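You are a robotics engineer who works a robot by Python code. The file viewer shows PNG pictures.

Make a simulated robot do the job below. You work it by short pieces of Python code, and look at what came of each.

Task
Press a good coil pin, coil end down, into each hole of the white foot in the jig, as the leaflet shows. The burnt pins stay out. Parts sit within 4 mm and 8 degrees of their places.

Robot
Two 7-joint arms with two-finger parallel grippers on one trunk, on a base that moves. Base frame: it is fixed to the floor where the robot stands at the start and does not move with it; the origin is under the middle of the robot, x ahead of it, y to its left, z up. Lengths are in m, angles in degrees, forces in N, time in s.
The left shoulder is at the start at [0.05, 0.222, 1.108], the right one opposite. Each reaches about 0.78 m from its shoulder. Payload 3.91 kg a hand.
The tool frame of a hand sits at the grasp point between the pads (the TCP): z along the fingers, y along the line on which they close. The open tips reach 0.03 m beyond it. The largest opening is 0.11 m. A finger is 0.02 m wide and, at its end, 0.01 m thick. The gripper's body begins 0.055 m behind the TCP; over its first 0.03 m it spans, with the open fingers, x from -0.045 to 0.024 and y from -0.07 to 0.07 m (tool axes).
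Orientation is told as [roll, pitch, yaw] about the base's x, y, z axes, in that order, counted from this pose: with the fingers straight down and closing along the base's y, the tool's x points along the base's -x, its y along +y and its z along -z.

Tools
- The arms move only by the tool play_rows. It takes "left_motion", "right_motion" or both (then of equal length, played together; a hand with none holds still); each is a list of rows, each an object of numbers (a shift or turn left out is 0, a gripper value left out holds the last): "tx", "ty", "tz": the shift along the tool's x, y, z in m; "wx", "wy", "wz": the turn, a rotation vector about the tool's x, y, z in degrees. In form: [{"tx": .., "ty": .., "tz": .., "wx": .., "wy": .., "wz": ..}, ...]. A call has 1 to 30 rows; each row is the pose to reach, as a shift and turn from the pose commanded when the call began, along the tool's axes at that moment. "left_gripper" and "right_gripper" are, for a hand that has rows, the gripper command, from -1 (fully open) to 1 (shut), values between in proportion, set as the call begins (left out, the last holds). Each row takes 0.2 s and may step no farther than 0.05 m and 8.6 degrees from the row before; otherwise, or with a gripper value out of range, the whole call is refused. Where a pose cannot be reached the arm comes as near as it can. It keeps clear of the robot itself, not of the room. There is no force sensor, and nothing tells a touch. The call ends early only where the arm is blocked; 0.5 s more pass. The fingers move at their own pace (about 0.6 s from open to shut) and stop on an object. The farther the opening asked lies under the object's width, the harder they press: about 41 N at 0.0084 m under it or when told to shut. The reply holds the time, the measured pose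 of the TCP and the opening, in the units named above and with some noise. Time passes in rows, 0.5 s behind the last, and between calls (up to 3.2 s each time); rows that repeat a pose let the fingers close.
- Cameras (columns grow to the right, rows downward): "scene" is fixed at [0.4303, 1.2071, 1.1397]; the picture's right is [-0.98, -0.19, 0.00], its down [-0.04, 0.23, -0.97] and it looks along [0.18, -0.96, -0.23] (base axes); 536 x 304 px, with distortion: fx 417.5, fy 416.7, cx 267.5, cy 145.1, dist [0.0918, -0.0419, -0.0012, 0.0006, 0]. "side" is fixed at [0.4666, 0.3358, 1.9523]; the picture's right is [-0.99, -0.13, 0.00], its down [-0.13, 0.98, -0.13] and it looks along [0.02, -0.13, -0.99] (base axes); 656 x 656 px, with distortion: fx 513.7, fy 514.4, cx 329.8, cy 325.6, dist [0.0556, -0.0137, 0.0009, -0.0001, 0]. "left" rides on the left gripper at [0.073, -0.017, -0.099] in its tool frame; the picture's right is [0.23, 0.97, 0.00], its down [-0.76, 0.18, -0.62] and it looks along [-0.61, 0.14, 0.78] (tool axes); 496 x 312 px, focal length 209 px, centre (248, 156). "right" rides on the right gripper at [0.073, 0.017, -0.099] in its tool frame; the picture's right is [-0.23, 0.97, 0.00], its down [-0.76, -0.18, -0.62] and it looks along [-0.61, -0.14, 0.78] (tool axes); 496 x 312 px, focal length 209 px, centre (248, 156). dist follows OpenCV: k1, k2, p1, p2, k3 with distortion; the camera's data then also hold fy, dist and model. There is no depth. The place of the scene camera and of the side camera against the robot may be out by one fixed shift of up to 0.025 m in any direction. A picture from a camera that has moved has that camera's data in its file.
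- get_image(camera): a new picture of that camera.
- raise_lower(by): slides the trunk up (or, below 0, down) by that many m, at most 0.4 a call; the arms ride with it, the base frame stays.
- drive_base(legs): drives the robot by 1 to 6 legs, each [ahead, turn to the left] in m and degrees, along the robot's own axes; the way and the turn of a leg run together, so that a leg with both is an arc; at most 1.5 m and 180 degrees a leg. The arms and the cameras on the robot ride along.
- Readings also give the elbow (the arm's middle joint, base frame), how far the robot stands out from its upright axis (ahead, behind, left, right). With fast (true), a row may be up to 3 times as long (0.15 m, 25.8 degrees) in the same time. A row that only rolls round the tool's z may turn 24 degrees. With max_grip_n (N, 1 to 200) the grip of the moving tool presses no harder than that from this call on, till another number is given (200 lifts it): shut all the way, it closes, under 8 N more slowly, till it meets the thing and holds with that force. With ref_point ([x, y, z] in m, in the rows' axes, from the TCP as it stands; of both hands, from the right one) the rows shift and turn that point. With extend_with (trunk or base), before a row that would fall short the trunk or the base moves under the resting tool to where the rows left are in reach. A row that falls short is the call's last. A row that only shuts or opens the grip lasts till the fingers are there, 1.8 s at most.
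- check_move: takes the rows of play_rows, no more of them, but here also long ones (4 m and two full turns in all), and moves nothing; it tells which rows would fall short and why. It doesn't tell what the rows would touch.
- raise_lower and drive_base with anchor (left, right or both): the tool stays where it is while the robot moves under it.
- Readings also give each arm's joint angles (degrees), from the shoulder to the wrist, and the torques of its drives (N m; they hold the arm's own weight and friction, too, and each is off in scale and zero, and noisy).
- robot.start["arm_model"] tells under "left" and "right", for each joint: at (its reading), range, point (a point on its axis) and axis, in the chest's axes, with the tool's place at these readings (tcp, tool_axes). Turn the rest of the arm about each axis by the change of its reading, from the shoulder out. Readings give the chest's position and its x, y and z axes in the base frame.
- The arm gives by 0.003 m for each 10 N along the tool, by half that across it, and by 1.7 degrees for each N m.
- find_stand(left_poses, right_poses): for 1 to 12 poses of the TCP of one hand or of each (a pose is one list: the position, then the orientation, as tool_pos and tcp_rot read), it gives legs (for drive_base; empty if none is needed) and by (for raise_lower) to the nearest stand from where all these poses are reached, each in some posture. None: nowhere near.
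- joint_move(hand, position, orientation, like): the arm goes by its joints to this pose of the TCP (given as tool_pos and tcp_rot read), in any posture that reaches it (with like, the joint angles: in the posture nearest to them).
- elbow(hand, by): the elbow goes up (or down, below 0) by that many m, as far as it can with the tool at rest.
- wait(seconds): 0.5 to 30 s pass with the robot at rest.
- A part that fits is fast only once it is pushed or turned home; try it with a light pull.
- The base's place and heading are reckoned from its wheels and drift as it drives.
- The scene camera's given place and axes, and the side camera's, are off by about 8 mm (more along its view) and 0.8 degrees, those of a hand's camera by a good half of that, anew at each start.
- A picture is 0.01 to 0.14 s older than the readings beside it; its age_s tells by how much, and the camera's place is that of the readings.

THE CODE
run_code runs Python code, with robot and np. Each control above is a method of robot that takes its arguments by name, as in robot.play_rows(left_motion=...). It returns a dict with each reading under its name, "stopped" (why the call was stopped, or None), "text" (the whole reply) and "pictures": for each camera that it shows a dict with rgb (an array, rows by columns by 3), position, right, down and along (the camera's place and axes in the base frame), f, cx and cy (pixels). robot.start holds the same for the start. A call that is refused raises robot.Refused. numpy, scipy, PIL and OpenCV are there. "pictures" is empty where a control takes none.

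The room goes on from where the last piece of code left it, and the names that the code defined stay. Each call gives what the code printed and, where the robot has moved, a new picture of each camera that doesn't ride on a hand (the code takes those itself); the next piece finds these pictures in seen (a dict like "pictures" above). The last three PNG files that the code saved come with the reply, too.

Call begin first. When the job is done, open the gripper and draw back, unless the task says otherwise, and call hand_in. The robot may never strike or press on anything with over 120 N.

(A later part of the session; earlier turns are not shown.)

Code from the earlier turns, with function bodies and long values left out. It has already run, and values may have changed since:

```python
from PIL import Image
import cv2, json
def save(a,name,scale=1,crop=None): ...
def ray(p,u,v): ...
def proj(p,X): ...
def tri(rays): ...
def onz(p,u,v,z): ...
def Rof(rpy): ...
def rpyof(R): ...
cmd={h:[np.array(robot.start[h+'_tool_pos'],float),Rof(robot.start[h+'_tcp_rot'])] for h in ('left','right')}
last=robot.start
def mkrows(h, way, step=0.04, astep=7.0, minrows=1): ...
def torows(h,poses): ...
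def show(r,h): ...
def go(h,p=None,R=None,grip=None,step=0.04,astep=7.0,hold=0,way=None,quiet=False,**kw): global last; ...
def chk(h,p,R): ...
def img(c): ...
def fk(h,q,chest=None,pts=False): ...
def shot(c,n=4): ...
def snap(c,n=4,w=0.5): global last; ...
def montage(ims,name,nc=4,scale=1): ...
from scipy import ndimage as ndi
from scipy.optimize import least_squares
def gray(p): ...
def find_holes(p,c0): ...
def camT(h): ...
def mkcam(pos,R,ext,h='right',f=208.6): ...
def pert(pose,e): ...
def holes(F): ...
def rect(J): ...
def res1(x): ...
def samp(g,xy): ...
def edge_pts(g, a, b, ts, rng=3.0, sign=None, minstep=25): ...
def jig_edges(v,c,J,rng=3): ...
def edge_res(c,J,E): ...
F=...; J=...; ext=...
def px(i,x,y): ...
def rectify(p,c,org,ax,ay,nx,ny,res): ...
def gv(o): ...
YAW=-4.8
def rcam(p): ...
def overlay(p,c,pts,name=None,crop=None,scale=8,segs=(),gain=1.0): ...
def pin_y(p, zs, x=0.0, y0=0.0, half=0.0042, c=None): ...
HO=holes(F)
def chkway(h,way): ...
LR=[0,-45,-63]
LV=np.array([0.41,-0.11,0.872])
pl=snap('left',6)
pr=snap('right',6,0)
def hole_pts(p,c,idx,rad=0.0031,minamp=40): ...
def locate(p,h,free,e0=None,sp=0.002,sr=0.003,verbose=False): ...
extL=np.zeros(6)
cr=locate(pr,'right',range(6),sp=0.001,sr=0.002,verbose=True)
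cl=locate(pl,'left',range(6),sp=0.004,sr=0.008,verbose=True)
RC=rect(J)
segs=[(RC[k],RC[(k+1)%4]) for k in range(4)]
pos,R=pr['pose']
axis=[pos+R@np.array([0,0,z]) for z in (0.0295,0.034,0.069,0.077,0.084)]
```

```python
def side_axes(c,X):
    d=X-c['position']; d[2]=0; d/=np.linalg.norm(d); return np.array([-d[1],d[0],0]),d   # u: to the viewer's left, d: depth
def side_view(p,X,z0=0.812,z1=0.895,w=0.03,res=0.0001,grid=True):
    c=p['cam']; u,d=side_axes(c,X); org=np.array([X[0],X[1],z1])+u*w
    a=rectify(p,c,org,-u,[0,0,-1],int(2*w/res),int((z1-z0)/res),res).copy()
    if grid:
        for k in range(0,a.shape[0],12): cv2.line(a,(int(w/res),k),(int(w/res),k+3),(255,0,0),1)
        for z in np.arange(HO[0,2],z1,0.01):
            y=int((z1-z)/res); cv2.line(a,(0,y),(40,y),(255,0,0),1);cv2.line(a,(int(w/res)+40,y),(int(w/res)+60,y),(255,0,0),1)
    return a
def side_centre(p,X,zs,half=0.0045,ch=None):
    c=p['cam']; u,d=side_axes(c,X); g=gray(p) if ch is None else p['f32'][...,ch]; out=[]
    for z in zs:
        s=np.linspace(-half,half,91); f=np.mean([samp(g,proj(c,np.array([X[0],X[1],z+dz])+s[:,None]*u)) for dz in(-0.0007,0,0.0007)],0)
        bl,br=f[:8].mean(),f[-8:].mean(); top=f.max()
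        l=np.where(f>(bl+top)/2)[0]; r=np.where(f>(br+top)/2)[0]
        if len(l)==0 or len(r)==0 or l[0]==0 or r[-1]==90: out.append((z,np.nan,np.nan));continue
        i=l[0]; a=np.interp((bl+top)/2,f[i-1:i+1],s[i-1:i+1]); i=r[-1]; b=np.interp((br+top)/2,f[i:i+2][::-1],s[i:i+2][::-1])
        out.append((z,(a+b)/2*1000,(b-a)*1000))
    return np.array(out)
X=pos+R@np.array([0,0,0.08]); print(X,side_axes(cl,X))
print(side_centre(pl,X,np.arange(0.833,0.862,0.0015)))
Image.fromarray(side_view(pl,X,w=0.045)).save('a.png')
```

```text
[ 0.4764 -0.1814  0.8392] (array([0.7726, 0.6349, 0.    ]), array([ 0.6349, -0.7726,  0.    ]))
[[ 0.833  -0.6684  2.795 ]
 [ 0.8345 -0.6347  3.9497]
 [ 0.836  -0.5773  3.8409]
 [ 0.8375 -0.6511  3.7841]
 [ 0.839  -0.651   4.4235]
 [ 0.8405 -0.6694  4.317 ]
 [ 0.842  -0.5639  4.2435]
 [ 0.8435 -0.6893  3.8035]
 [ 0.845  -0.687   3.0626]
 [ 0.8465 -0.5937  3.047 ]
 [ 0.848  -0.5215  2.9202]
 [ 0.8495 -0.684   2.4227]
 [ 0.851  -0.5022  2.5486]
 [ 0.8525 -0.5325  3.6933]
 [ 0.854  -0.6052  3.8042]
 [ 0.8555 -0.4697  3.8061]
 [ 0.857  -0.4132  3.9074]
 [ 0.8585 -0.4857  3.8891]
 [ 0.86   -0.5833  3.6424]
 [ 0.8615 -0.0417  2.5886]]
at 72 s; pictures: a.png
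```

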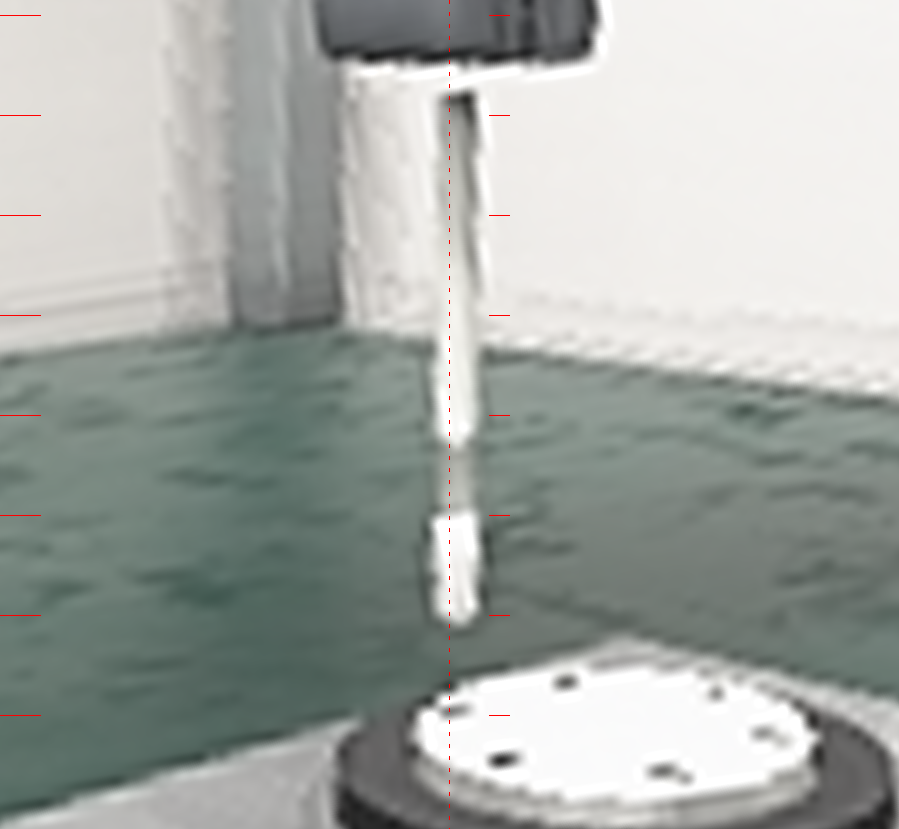

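```python
extL_e=pl['e'].copy()
def both(free,verbose=False,n=6):
    pl=snap('left',n); pr=snap('right',n,0)
    locate(pr,'right',free,sp=0.001,sr=0.002,verbose=verbose); locate(pl,'left',[i for i in free],e0=extL_e,sp=0.004,sr=0.008,verbose=verbose)
    return pl,pr
def side_obs(pl,pr,zt=np.arange(0.0775,0.0851,0.001)):
    pos,R=pr['pose']; X=pos+R@np.array([0,0,0.081]); u,d=side_axes(pl['cam'],X)
    o=side_centre(pl,X,pos[2]-zt); return R.T@u,np.nanmedian(o[:,1]),o
OBS=[side_obs(pl,pr)]; PP=[(pl,pr)]
for y in (25,-40,YAW):
    go('right',[HO[0,0],HO[0,1],0.922],[0,0,y],astep=5)
    pl,pr=both(range(6),True); OBS.append(side_obs(pl,pr)); PP.append((pl,pr))
for o in OBS: print(o[0],o[1],o[2][:,1])
A=np.array([o[0][:2] for o in OBS]); b=np.array([o[1] for o in OBS])
print(np.linalg.lstsq(A,b,rcond=None)[0]); print(np.linalg.lstsq(np.c_[A,np.ones(4)],b,rcond=None)[0])
```

```text
right t 74.1 pos [0.4774, -0.1841, 0.923] rot [0.2, 0.0, 24.9] gap 0.0005 q [98.7, 40.1, -103.5, 94.0, -83.7, 81.6, -152.4] chest z 1.1201 | stopped None
right e [-0.0088  0.8033  0.3001] [ 0.0645  0.0569 -0.0205] edge med 0.07063835461942776 [12, 12, 12, 12] holes {0: [0.08, 0.05], 1: [-0.09, -0.02], 2: [0.02, 0.01], 3: [0.02, 0.05], 4: [-0.03, 0.01], 5: [0.08, -0.08]}
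left e [-2.2328 -0.9949 -0.3652] [-0.0538 -0.1914  0.5778] edge med 0.055166622157684836 [12, 12, 12, 12] holes {0: [-0.62, -0.33], 1: [-0.07, -0.19], 2: [-0.15, -0.19], 3: [-0.47, -0.2], 4: [0.52, 0.28], 5: [0.45, 0.08]}
right t 77.5 pos [0.475, -0.1847, 0.9232] rot [0.1, -0.1, -40.2] gap 0.0005 q [100.5, 39.9, -105.6, 94.4, -82.7, 80.6, -87.2] chest z 1.1179 | stopped None
right e [-0.3836 -0.1365 -0.5687] [-0.0406 -0.0326  0.0313] edge med 0.08925885012632978 [11, 6, 12, 12] holes {0: [-0.17, -0.09], 1: [0.0, -0.14], 2: [0.03, -0.04], 3: [-0.08, -0.08], 4: [0.13, -0.01], 5: [-0.06, 0.06]}
left e [-2.1929 -0.9434 -0.3871] [-0.0645 -0.1874  0.5648] edge med 0.04868668668673302 [12, 12, 12, 12] holes {0: [-0.65, -0.35], 1: [-0.09, -0.18], 2: [-0.04, -0.22], 3: [-0.53, -0.33], 4: [0.59, 0.28], 5: [0.46, 0.09]}
right t 79.8 pos [0.4755, -0.1846, 0.9234] rot [0.3, -0.1, -4.9] gap 0.0005 q [99.4, 40.1, -104.4, 94.2, -83.4, 81.0, -122.4] chest z 1.1201 | stopped None
right e [-0.2143  0.1763 -0.0151] [ 0.222  -0.101  -0.0975] edge med 0.06325844818367982 [12, 12, 12, 12] holes {0: [-0.05, -0.08], 1: [-0.03, -0.04], 2: [0.06, -0.05], 3: [0.15, -0.0], 4: [-0.1, 0.09], 5: [-0.05, 0.08]}
left e [-2.2121 -0.9998 -0.3408] [-0.0306 -0.1849  0.6144] edge med 0.049825553008285124 [12, 12, 12, 12] holes {0: [-0.69, -0.35], 1: [-0.13, -0.2], 2: [0.14, -0.09], 3: [-0.41, -0.19], 4: [0.42, 0.28], 5: [0.39, 0.09]}
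[-0.7178  0.6962  0.0017] -0.6380027337914719 [-0.5862 -0.6633 -0.6729 -0.6518 -0.6584 -0.6177 -0.5758 -0.6242]
[-0.9686  0.2485 -0.0001] -0.6876105412920062 [-0.808  -0.8306 -0.7361 -0.6207 -0.5751 -0.5943 -0.7039 -0.6713]
[-0.1894  0.9819 -0.    ] -0.47988570399101593 [-0.3111 -0.4106 -0.5492 -0.599  -0.66   -0.6261 -0.4081 -0.2926]
[-0.7167  0.6974  0.0038] -0.3901490582605726 [-0.5253 -0.5095 -0.4693 -0.3344 -0.2692 -0.3327 -0.3953 -0.385 ]
[ 0.5327 -0.2997]
[-0.207   0.5037 -1.0135]
at 80 s; pictures: scene, side
```

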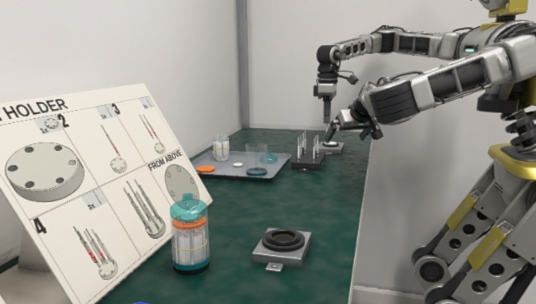

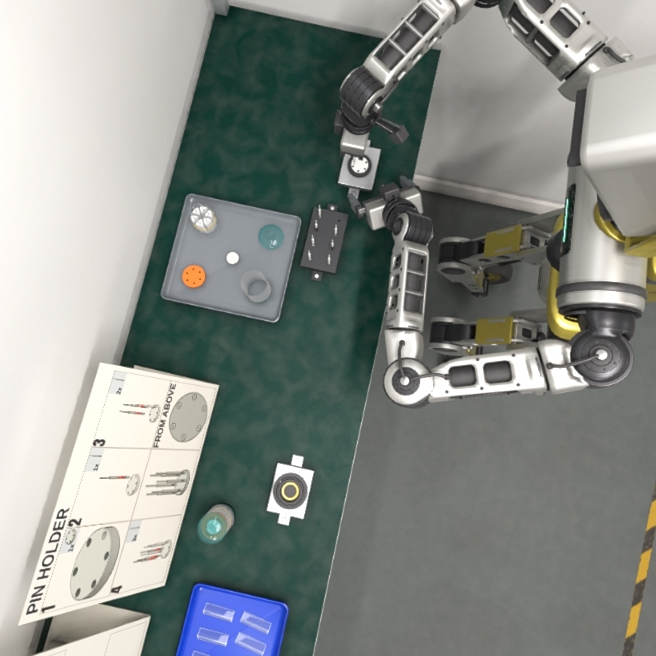

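```python
tip=np.array([0.0002,0.0001,0.0865])
def tip_err(pr,k):
    pos,R=pr['pose']; return pos+R@tip-HO[k]
def meas_r(k,free,verbose=False):
    pr=snap('right',4); locate(pr,'right',free,sp=0.001,sr=0.002,verbose=verbose); e=tip_err(pr,k)
    print('cmd',cmd['right'][0],'tip-hole mm',np.round(e*1000,2),'e',np.round(pr['e'][:3]*1000,2),'tq',last['right_joint torques']); return pr,e
k=0; free=[1,2,3,4,5]
go('right',[HO[0,0]+0.0004,HO[0,1]-0.0005,0.9128],step=0.003)
pr,e=meas_r(k,free)
for it in range(4):
    if np.linalg.norm(e[:2])<0.0002: break
    go('right',cmd['right'][0]-np.r_[e[:2],0],hold=1,quiet=True)
    pr,e=meas_r(k,free)
pl,pr=both(free)
montage([side_view(pl,HO[k],0.815,0.86,w=0.03),cv2.resize(overlay(pr,pr['cam'],[HO[k],pr['pose'][0]+pr['pose'][1]@tip],None,(229,75,269,105),15),(600,450))[:449]],'a.png',2)
```

```text
right t 81.4 pos [0.4781, -0.1843, 0.9127] rot [0.2, -0.1, -5.0] gap 0.0005 q [98.2, 40.0, -104.8, 93.8, -84.3, 80.0, -122.5] chest z 1.1201 | stopped None
cmd [ 0.4769 -0.1832  0.9128] tip-hole mm [ 0.83 -0.11  2.24] e [ 0.54  0.09 -0.65] tq [12.33, -0.45, 5.52, -0.6, 0.1, -0.03, 0.14]
cmd [ 0.4761 -0.1831  0.9128] tip-hole mm [-0.1  -0.24  2.4 ] e [ 0.43 -0.29 -0.49] tq [11.85, -0.27, 5.44, -0.68, 0.1, -0.04, 0.14]
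cmd [ 0.4762 -0.1829  0.9128] tip-hole mm [-0.14 -0.24  2.27] e [ 0.28 -0.36 -0.63] tq [11.87, -0.63, 5.44, -0.53, 0.1, -0.04, 0.12]
cmd [ 0.4764 -0.1826  0.9128] tip-hole mm [-0.39  0.76  2.3 ] e [-0.06  0.26 -0.59] tq [11.94, -0.59, 5.46, -0.65, 0.09, -0.04, 0.13]
cmd [ 0.4767 -0.1834  0.9128] tip-hole mm [-0.19 -0.2   2.29] e [-0.3   0.14 -0.6 ] tq [11.91, -0.1, 5.49, -0.65, 0.1, -0.02, 0.13]
Traceback (most recent call last):
  File "code31", line 16, in <module>
    montage([side_view(pl,HO[k],0.815,0.86,w=0.03),cv2.resize(overlay(pr,pr['cam'],[HO[k],pr['pose'][0]+pr['pose'][1]@tip],None,(229,75,269,105),15),(600,450))[:449]],'a.png',2)
    ~~~~~~~^^^^^^^^^^^^^^^^^^^^^^^^^^^^^^^^^^^^^^^^^^^^^^^^^^^^^^^^^^^^^^^^^^^^^^^^^^^^^^^^^^^^^^^^^^^^^^^^^^^^^^^^^^^^^^^^^^^^^^^^^^^^^^^^^^^^^^^^^^^^^^^^^^^^^^^^^^^^^^^^^^^^^^
  File "code13", line 11, in montage
    M=np.vstack([np.hstack(ims[i:i+nc]) for i in range(0,len(ims),nc)])
                 ~~~~~~~~~^^^^^^^^^^^^^
ValueError: all the input array dimensions except for the concatenation axis must match exactly, but along dimension 0, the array at index 0 has size 450 and the array at index 1 has size 449
at 86 s; pictures: scene, side
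```

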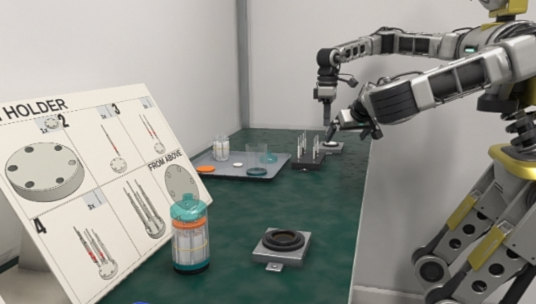

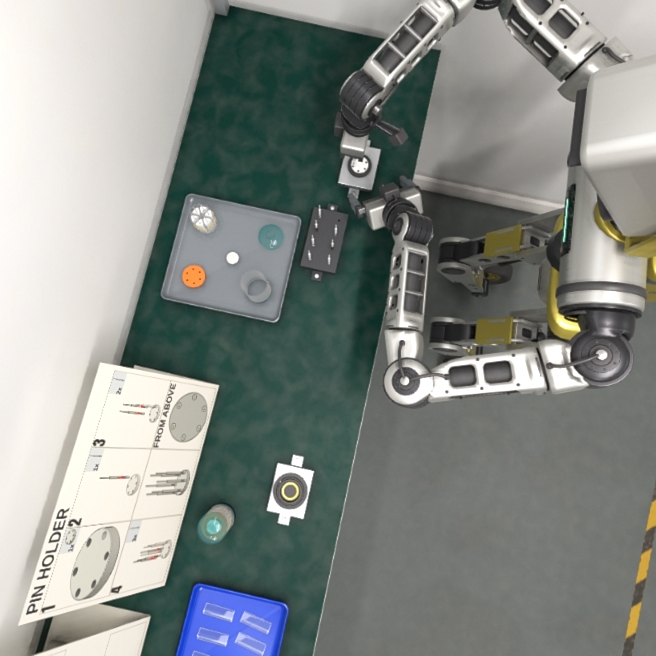

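```python
def duo(pl,pr,k,name='a.png'):
    a=side_view(pl,HO[k],0.812,0.8921,w=0.035)[:800]
    b=overlay(pr,pr['cam'],[HO[k],pr['pose'][0]+pr['pose'][1]@tip],None,(215,55,285,135),10)
    Image.fromarray(np.hstack([a,b])).save(name)
duo(pl,pr,k,'a.png')
for i in range(5):
    go('right',cmd['right'][0]-[0,0,0.001],quiet=True)
    pr,e=meas_r(k,free)
pl,pr=both(free); duo(pl,pr,k,'b.png')
```

```text
cmd [ 0.4767 -0.1834  0.9118] tip-hole mm [-0.06 -0.28  1.21] e [-0.03  0.13 -0.68] tq [11.86, -0.54, 5.43, -0.47, 0.11, -0.03, 0.13]
cmd [ 0.4767 -0.1834  0.9108] tip-hole mm [-0.09 -0.22  1.22] e [-0.04  0.21  0.33] tq [11.37, -0.67, 5.13, -0.78, 0.0, -0.15, 0.14]
cmd [ 0.4767 -0.1834  0.9098] tip-hole mm [-0.09 -0.19  0.45] e [-0.07  0.23  0.56] tq [11.69, -0.48, 5.23, -0.48, 0.12, -0.03, 0.14]
cmd [ 0.4767 -0.1834  0.9088] tip-hole mm [-0.1  -0.21 -0.49] e [-0.09 -0.06  0.62] tq [11.35, -0.67, 5.0, -0.43, 0.12, -0.03, 0.15]
cmd [ 0.4767 -0.1834  0.9078] tip-hole mm [-0.11 -0.19 -0.89] e [-0.12 -0.05  1.21] tq [11.09, -0.6, 4.86, -0.46, 0.13, -0.02, 0.14]
at 92 s; pictures: scene, side, a.png, b.png
```

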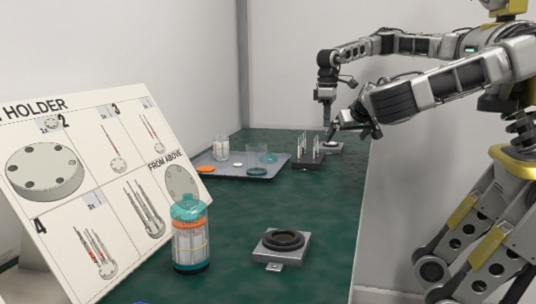

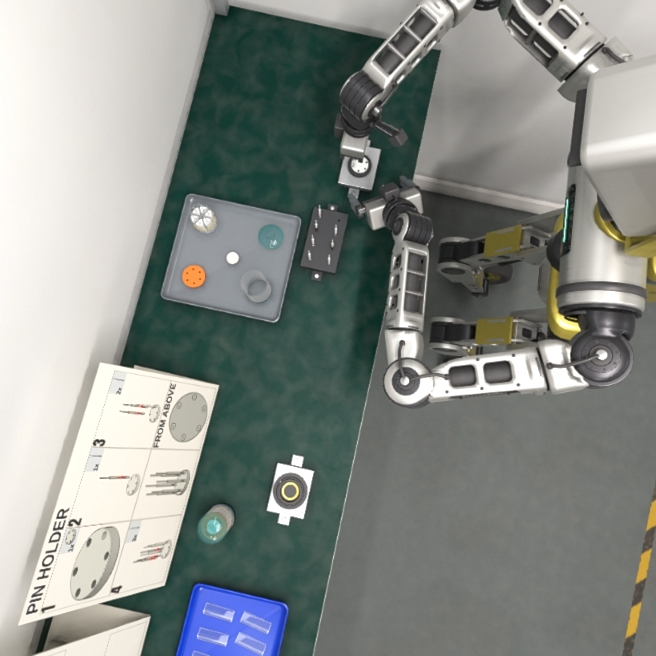

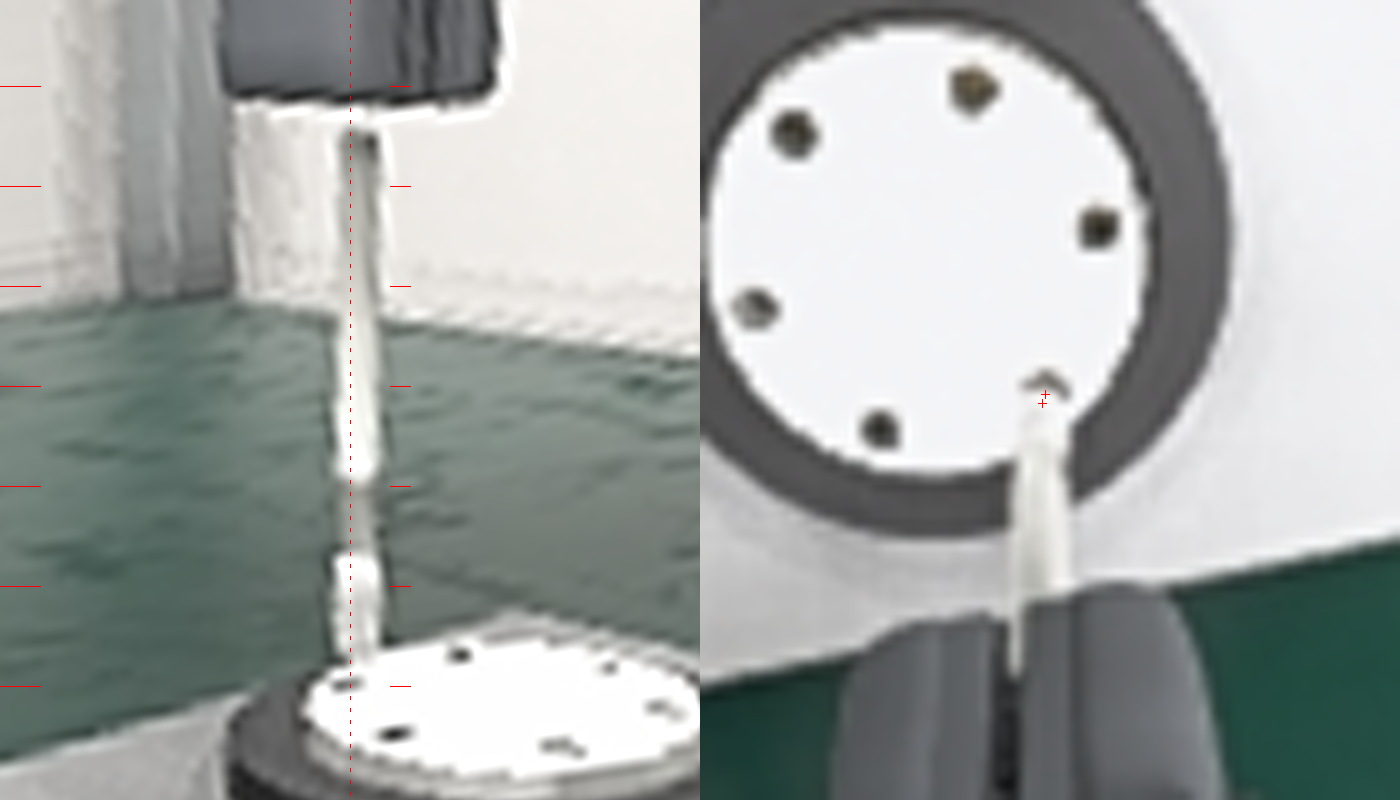

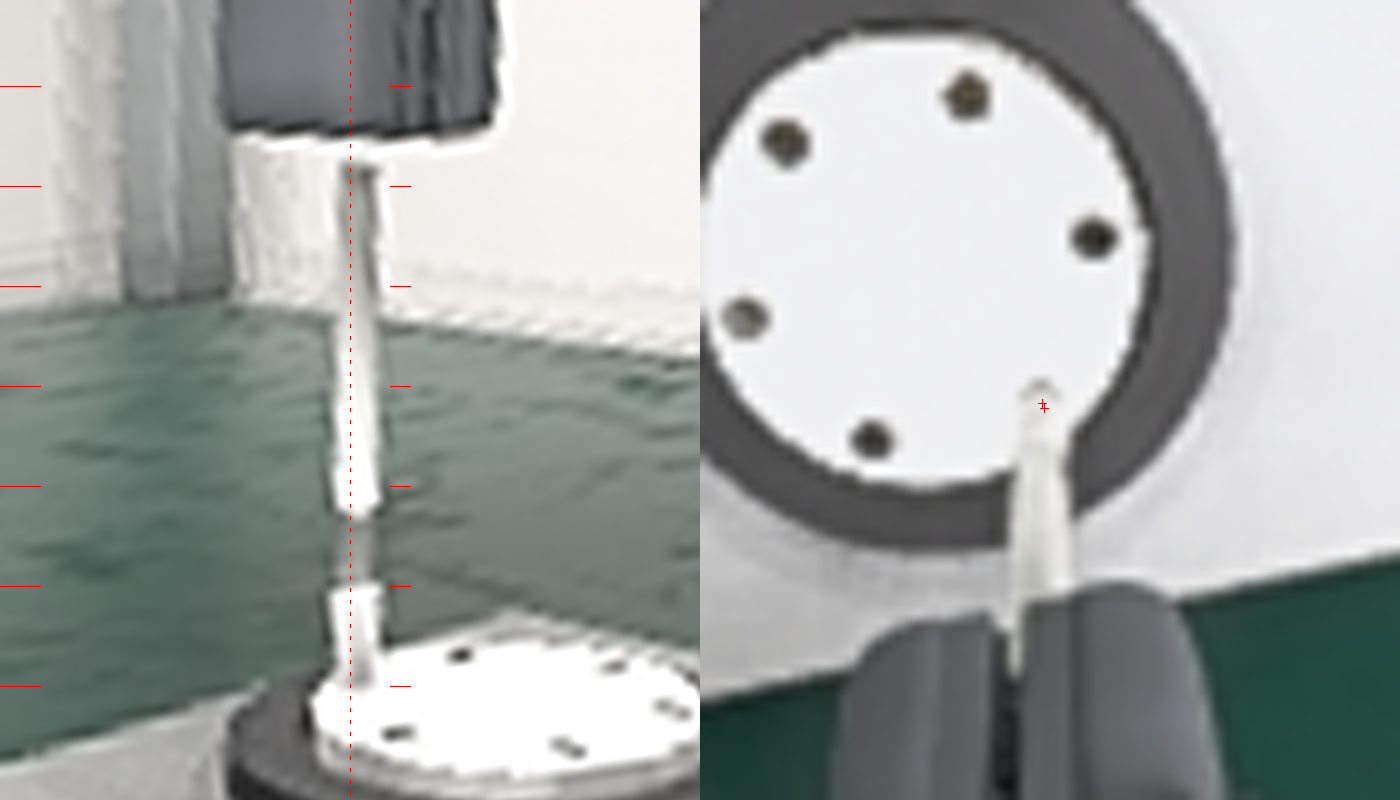

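```python
for i in range(3):
    go('right',cmd['right'][0]-[0,0,0.001],quiet=True)
    pr,e=meas_r(k,free)
pl,pr=both(free); duo(pl,pr,k,'b.png')
```

```text
cmd [ 0.4767 -0.1834  0.9068] tip-hole mm [-0.07 -0.02 -1.57] e [-0.1   0.45  1.54] tq [10.56, -0.59, 4.53, -0.5, 0.1, -0.07, 0.13]
cmd [ 0.4767 -0.1834  0.9058] tip-hole mm [ 0.21  0.14 -1.96] e [0.09 0.63 2.15] tq [10.53, -0.15, 4.37, -0.33, 0.03, -0.19, 0.16]
cmd [ 0.4767 -0.1834  0.9048] tip-hole mm [ 0.32  0.17 -2.82] e [-0.01  0.23  2.28] tq [9.95, -0.55, 4.1, -0.42, 0.07, -0.18, 0.14]
at 95 s; pictures: scene, side, b.png
```

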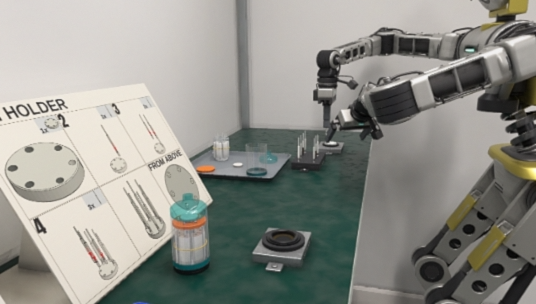

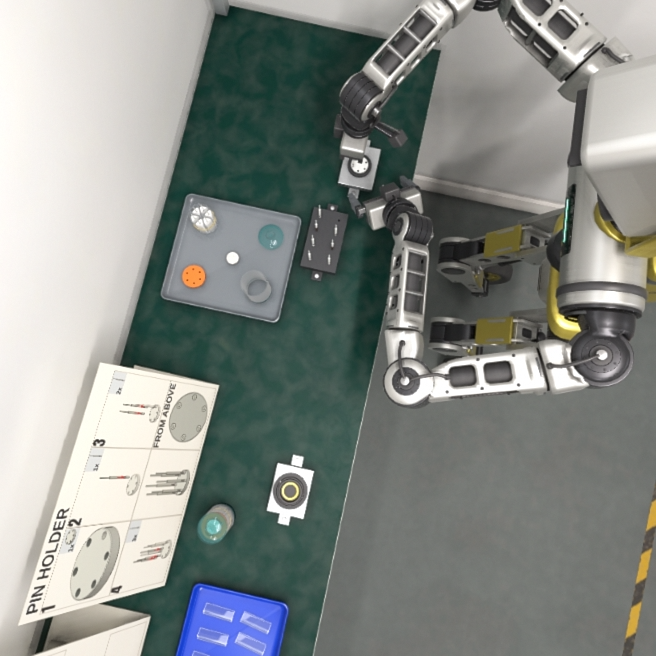

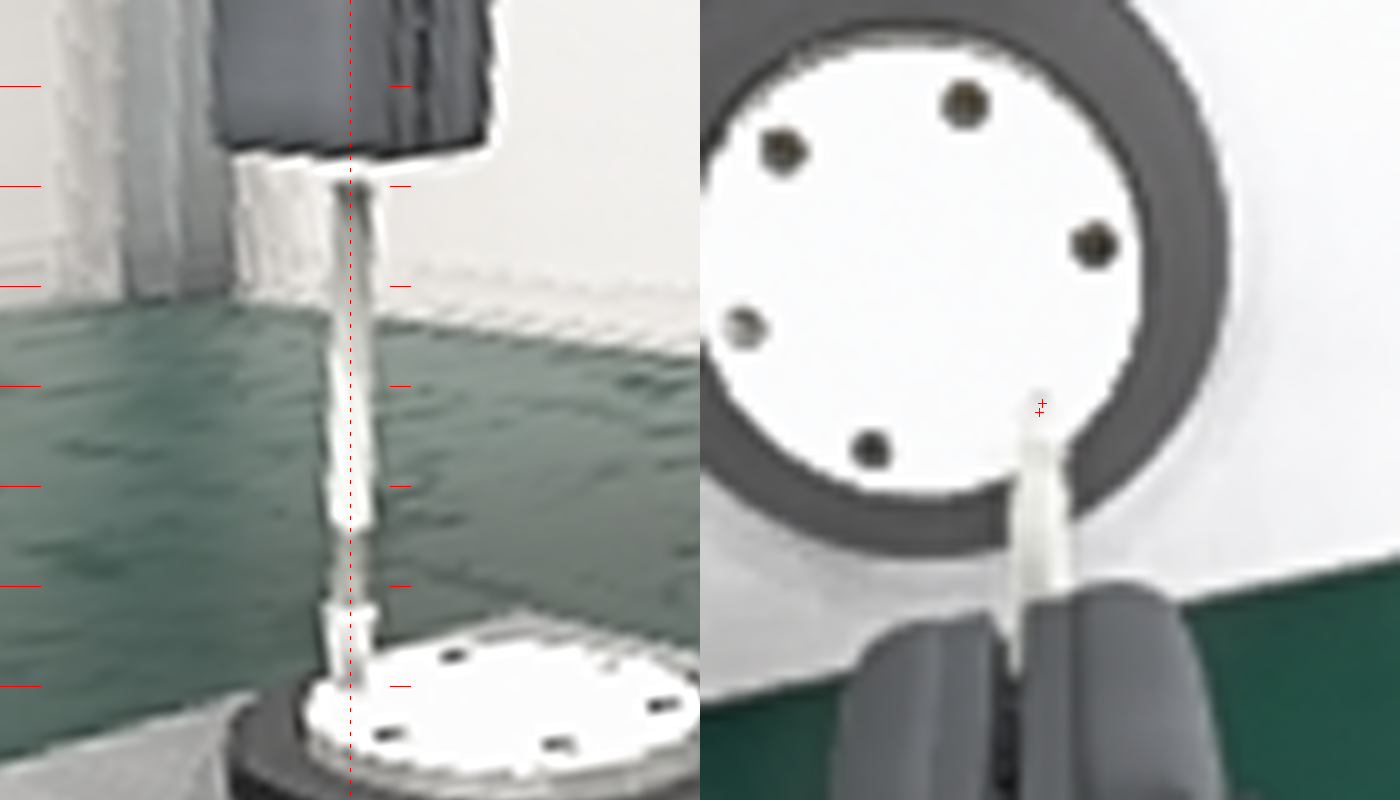

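```python
def groove(pl,k,X=None):
    # heights (mm above the foot's top) of the coil groove's lower and upper edge, and of the sleeve's shoulder
    X=HO[k] if X is None else X
    c=pl['cam']; u,d=side_axes(c,X); g=gray(pl); zs=np.arange(0.001,0.026,0.0001)
    f=np.mean([samp(g,proj(c,X+s*u+zs[:,None]*np.array([0,0,1.]))) for s in(-0.001,-0.0003,0.0004)],0)
    gr=ndi.gaussian_filter1d(f,4,order=1); i=np.argmin(gr[:170]); j=i+np.argmax(gr[i:i+110])
    return round(zs[i]*1000,1),round(zs[j]*1000,1)
print(groove(pl,k))
for i in range(5):
    go('right',cmd['right'][0]-[0,0,0.0012],quiet=True)
    pl,pr=both(free); print(cmd['right'][0],np.round(tip_err(pr,k)*1000,2),np.round(pr['e'][:3]*1000,2),last['right_joint torques'],groove(pl,k))
duo(pl,pr,k,'b.png')
```

```text
(np.float64(7.9), np.float64(15.8))
[ 0.4767 -0.1834  0.9036] [ 0.57  0.3  -3.55] [ 0.38 -0.48  2.75] [9.45, -0.81, 3.63, -0.44, 0.05, -0.19, 0.14] (np.float64(7.0), np.float64(15.1))
[ 0.4767 -0.1834  0.9024] [ 0.49  0.51 -4.93] [-0.06  0.21  2.57] [9.42, -0.15, 3.89, -0.05, 0.25, -0.06, 0.14] (np.float64(5.6), np.float64(13.4))
[ 0.4767 -0.1834  0.9012] [ 0.2   0.67 -6.29] [-0.32  0.05  2.41] [9.44, -0.38, 3.85, -0.13, 0.33, 0.01, 0.13] (np.float64(4.6), np.float64(12.1))
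[ 0.4767 -0.1834  0.9   ] [ 0.03  0.71 -7.11] [-0.04 -0.35  2.78] [9.41, -1.01, 3.8, -0.54, 0.1, -0.21, 0.12] (np.float64(3.5), np.float64(11.0))
[ 0.4767 -0.1834  0.8988] [ 0.04  0.74 -7.27] [-0.01 -0.26  3.82] [8.85, -1.05, 3.35, -0.47, 0.05, -0.33, 0.13] (np.float64(3.4), np.float64(11.0))
at 100 s; pictures: scene, side, b.png
```

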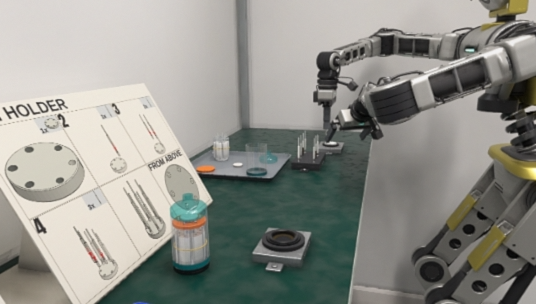

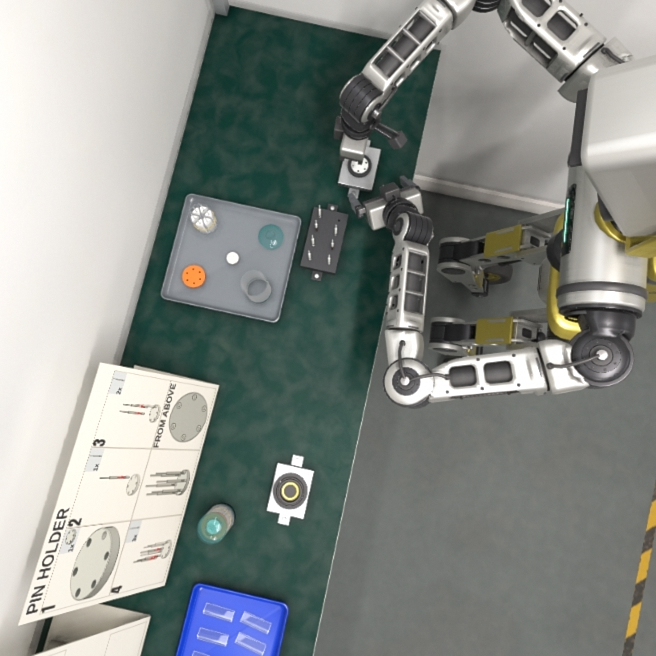

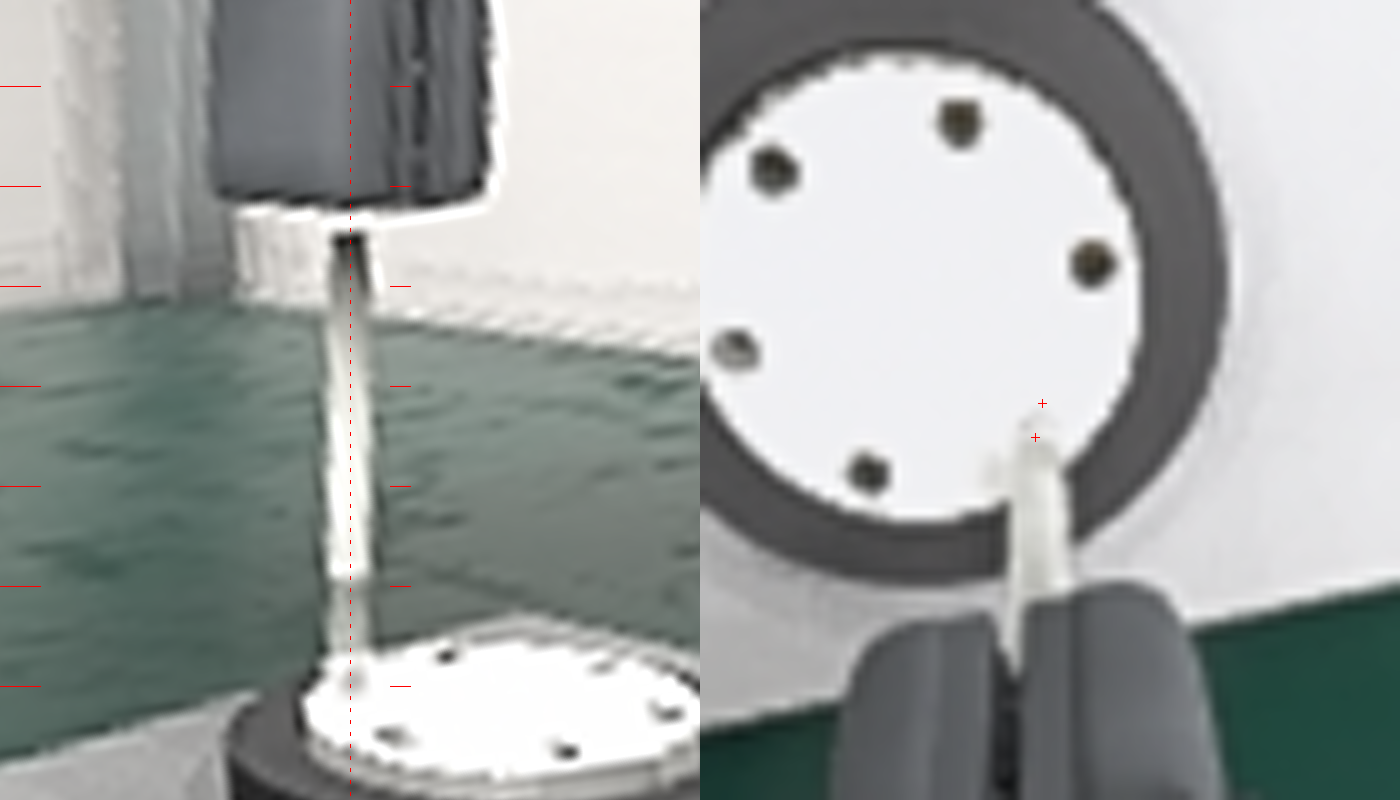

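```python
F0=F.copy()
def locate_r(p,free,verbose=False):
    # camera from the jig's edges; foot shift/turn from the free holes
    global HO,F
    e=np.zeros(6); f=np.array([F[0]-F0[0],F[1]-F0[1],F[4]-F0[4]])
    def Fof(f): G=F0.copy(); G[0]+=f[0];G[1]+=f[1];G[4]+=f[2]; return G
    fp=f.copy()
    for it in range(4):
        c=mkcam(*pert(p['cmd'],e),ext); E=jig_edges(p,c,J,(4,2,1.5,1.5)[it]); HO=holes(Fof(f)); hp=hole_pts(p,c,free) if it else {}
        def res(x):
            c=mkcam(*pert(p['cmd'],x[:6]),ext); H=holes(Fof(x[6:]))
            a=np.array([proj(c,H[i])-uv for i,uv in hp.items()]).ravel()
            return np.r_[a/0.1,edge_res(c,J,E)/0.2,x[:3]/0.0015,x[3:6]/0.003,x[6:8]/0.0005,(x[8]-fp[2])/0.05]
        s=least_squares(res,np.r_[e,f],x_scale=1e-3,loss='cauchy'); e,f=s.x[:6],s.x[6:]
    F=Fof(f); HO=holes(F); p['F']=F.copy()
    c=mkcam(*pert(p['cmd'],e),ext); p['cam']=c; p['e']=e; p['pose']=pert(p['cmd'],e); p['hres']={i:np.round(proj(c,HO[i])-uv,2).tolist() for i,uv in hp.items()}
    if verbose: print('e',e[:3]*1000,np.degrees(e[3:]),'foot shift',f[:2]*1000,'turn',np.degrees(f[2]),p['hres'])
    return c
def both(free,verbose=False,n=6):
    pl=snap('left',n); pr=snap('right',n,0)
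    locate_r(pr,free,verbose); locate(pl,'left',[],e0=extL_e,sp=0.004,sr=0.008)
    return pl,pr
locate_r(pr,free,True)
for i in range(2):
    go('right',cmd['right'][0]-[0,0,0.0015],quiet=True)
    pl,pr=both(free,True); print(cmd['right'][0],np.round(tip_err(pr,k)*1000,2),last['right_joint torques'],groove(pl,k))
```

```text
e [-0.1332  0.868   3.5704] [ 0.3641 -0.1439 -0.1324] foot shift [-0.0078  0.4545] turn 0.49042120706831677 {1: [-0.06, -0.0], 2: [0.02, -0.04], 3: [0.04, -0.07], 4: [-0.02, 0.08], 5: [-0.0, 0.11]}
e [-0.0776  0.7019  4.9883] [ 0.4483 -0.1047 -0.0793] foot shift [0.0167 0.4791] turn 0.3852765728521756 {1: [-0.06, -0.0], 2: [0.01, -0.03], 3: [0.04, -0.06], 4: [0.01, 0.07], 5: [-0.02, 0.04]}
[ 0.4767 -0.1834  0.8973] [ 0.13  0.26 -7.62] [7.97, -0.21, 2.78, -0.62, -0.19, -0.34, 0.14] (np.float64(3.4), np.float64(10.8))
e [-0.0752  0.6268  6.4042] [ 0.5013 -0.1086 -0.0764] foot shift [0.0397 0.4828] turn 0.405750271487692 {1: [-0.03, 0.0], 2: [0.0, -0.04], 3: [0.04, -0.07], 4: [-0.01, 0.08], 5: [-0.01, 0.05]}
[ 0.4767 -0.1834  0.8958] [ 0.12  0.25 -7.7 ] [7.41, -0.29, 2.19, -0.56, -0.23, -0.33, 0.14] (np.float64(3.3), np.float64(10.5))
at 101 s; pictures: scene, side
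```

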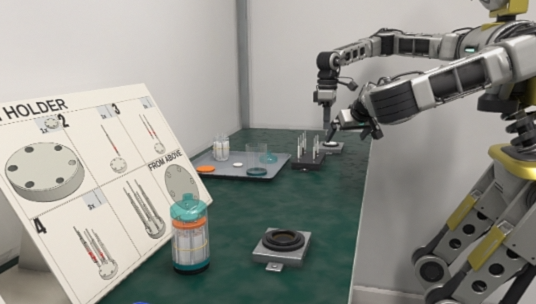

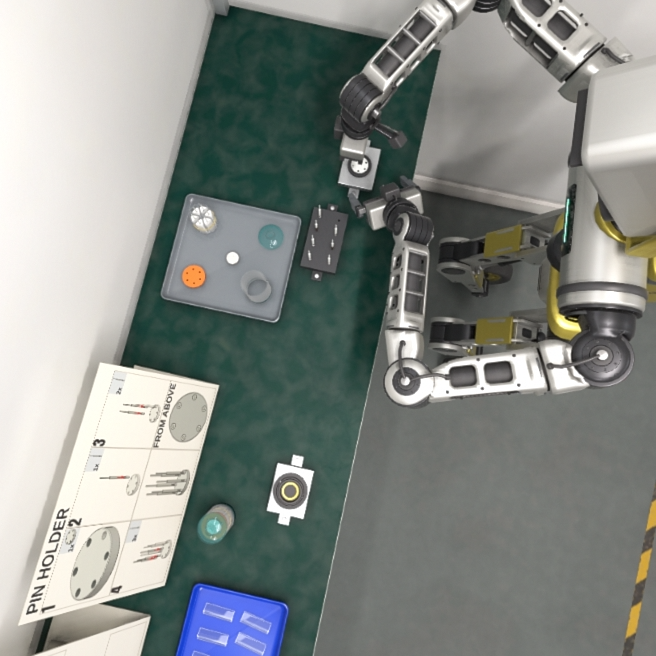

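```python
S=[pl]
for z in (0.9025,0.9055):
    go('right',np.r_[cmd['right'][0][:2],z],quiet=True,step=0.002)
    pl,pr=both(free,True); print(cmd['right'][0],np.round(tip_err(pr,k)*1000,2),last['right_joint torques'],groove(pl,k)); S.append(pl)
montage([side_view(a,HO[k],0.808,0.8681,w=0.03)[:600] for a in S],'a.png',3)
```

```text
e [-0.2277 -0.8013  0.0275] [ 0.4646 -0.1034 -0.0903] foot shift [-0.3103 -0.5265] turn -1.1318542277504111 {1: [0.01, -0.03], 2: [0.02, 0.03], 3: [-0.01, -0.1], 4: [-0.0, 0.11], 5: [-0.01, 0.01]}
[ 0.4767 -0.1834  0.9025] [ 0.13  0.16 -7.38] [11.63, -0.04, 5.23, -0.53, 0.09, 0.19, 0.13] (np.float64(3.5), np.float64(11.1))
e [-0.274   0.2114  0.4921] [ 0.2863 -0.0808 -0.0793] foot shift [ 0.1637 -0.2194] turn -1.6658735642096707 {1: [-0.22, -0.36], 2: [-0.02, 0.02], 3: [0.24, 0.04], 4: [0.13, -0.22], 5: [-0.02, -0.74]}
[ 0.4767 -0.1834  0.9055] [-0.49  0.73 -3.91] [11.78, -0.8, 5.5, -0.63, 0.09, -0.05, 0.13] (np.float64(6.5), np.float64(14.5))
at 104 s; pictures: scene, side, a.png
```

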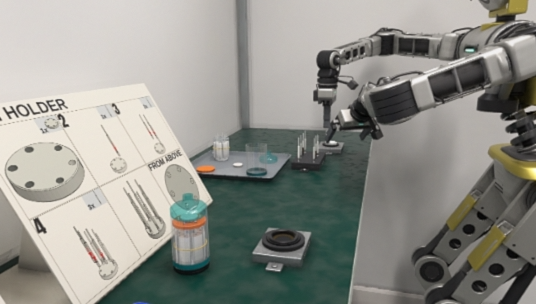

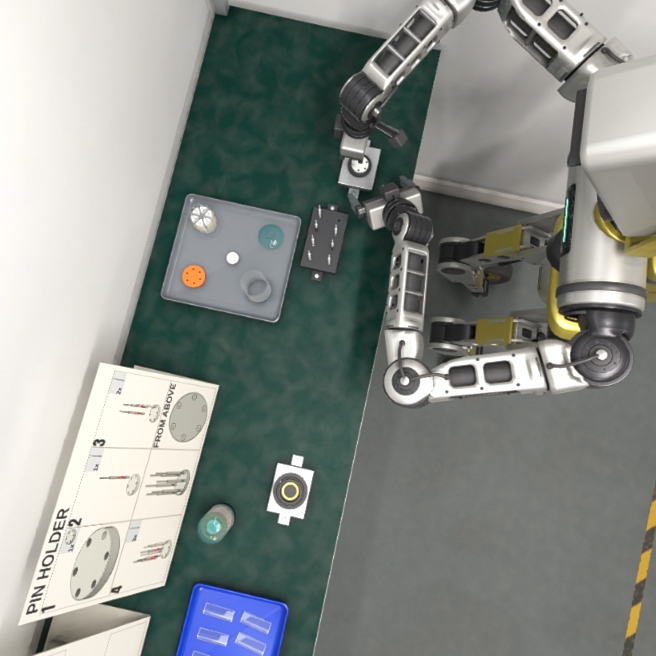

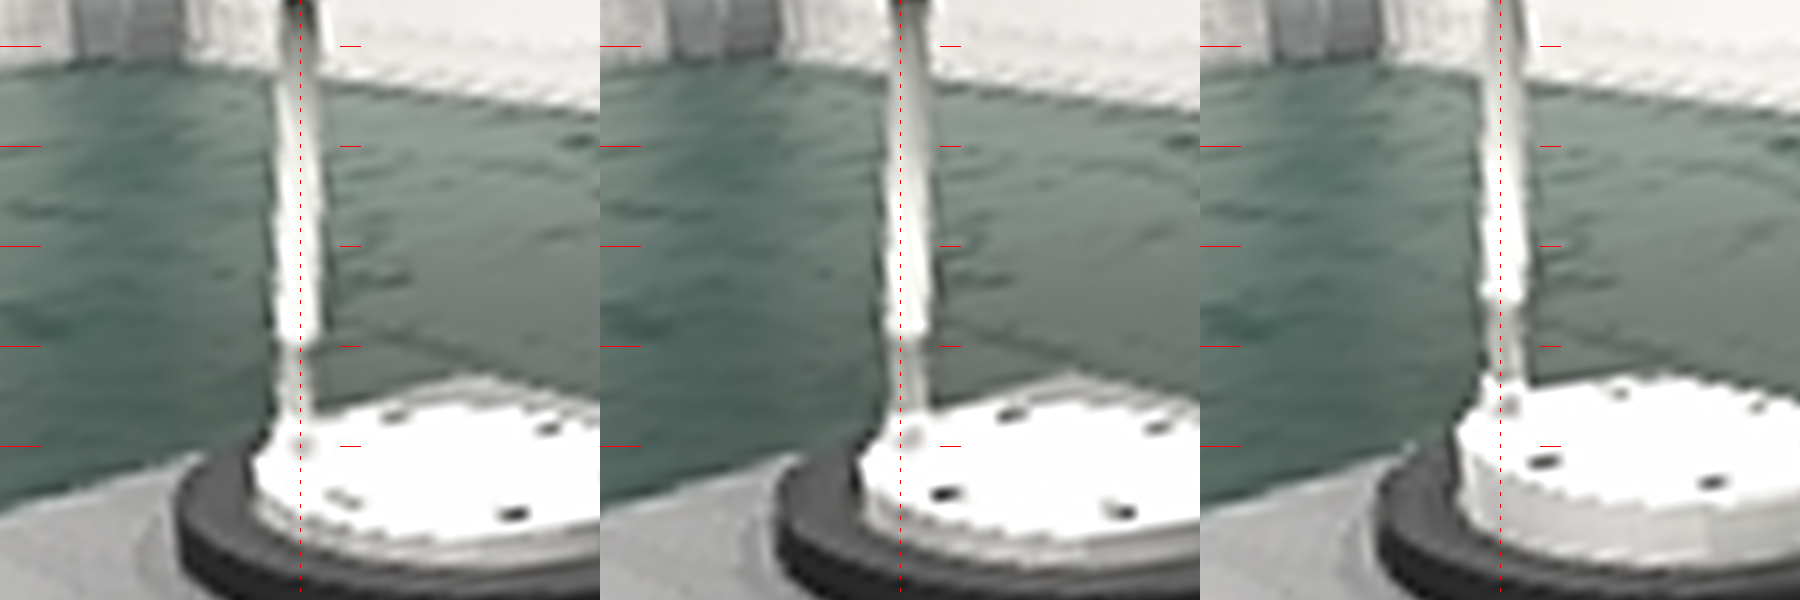

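```python
go('right',np.r_[cmd['right'][0][:2],0.9008],quiet=True,step=0.001)
pl,pr=both(free,True); print(cmd['right'][0],np.round(tip_err(pr,k)*1000,2),last['right_joint torques'],groove(pl,k))
assert groove(pl,k)[1]<11.5
go('right',grip=gv(0.007),hold=1)
pl1,pr1=both(free,True)
go('right',cmd['right'][0]+[0,0,0.035],step=0.006)
pl,pr=both(free,True); print(groove(pl,k))
montage([side_view(a,HO[k],0.808,0.9081,w=0.035)[:1000] for a in (pl1,pl)],'a.png',2)
montage([overlay(a,a['cam'],list(HO),None,(200,50,300,150),7) for a in (pr1,pr)],'b.png',2)
```

```text
e [-0.1357  0.2796  1.7898] [ 0.4066 -0.0524 -0.0914] foot shift [-0.3046  0.3238] turn -1.0826985925081003 {1: [-0.02, -0.0], 2: [-0.01, 0.0], 3: [0.05, -0.14], 4: [-0.03, 0.08], 5: [0.01, 0.01]}
[ 0.4767 -0.1834  0.9008] [ 0.14  0.29 -7.32] [10.66, -0.93, 4.52, -0.49, 0.06, -0.16, 0.14] (np.float64(3.4), np.float64(11.1))
right t 106.6 pos [0.4766, -0.1848, 0.9012] rot [0.2, -0.1, -5.0] gap 0.0071 q [96.8, 39.9, -105.0, 93.9, -85.5, 78.9, -122.2] chest z 1.1204 | stopped None
e [-0.1407  0.3414 -0.1968] [ 0.4202 -0.0431 -0.0768] foot shift [-0.3321  0.2789] turn -0.9581731668146704 {1: [-0.02, -0.04], 2: [0.06, -0.0], 3: [0.03, 0.02], 4: [-0.13, 0.05], 5: [-0.02, -0.01]}
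right t 108.7 pos [0.4775, -0.1856, 0.9374] rot [0.2, -0.2, -5.0] gap 0.0071 q [102.5, 40.0, -105.3, 94.1, -80.9, 82.0, -122.9] chest z 1.1157 | stopped None
e [0.1798 0.0503 0.5638] [ 0.294  -0.141  -0.1143] foot shift [-0.3381  0.3725] turn -1.0450702396815506 {1: [0.07, -0.05], 2: [0.02, 0.05], 3: [-0.03, -0.06], 4: [-0.05, 0.02], 5: [-0.01, 0.05]}
(np.float64(3.4), np.float64(11.2))
at 109 s; pictures: scene, side, a.png, b.png
```

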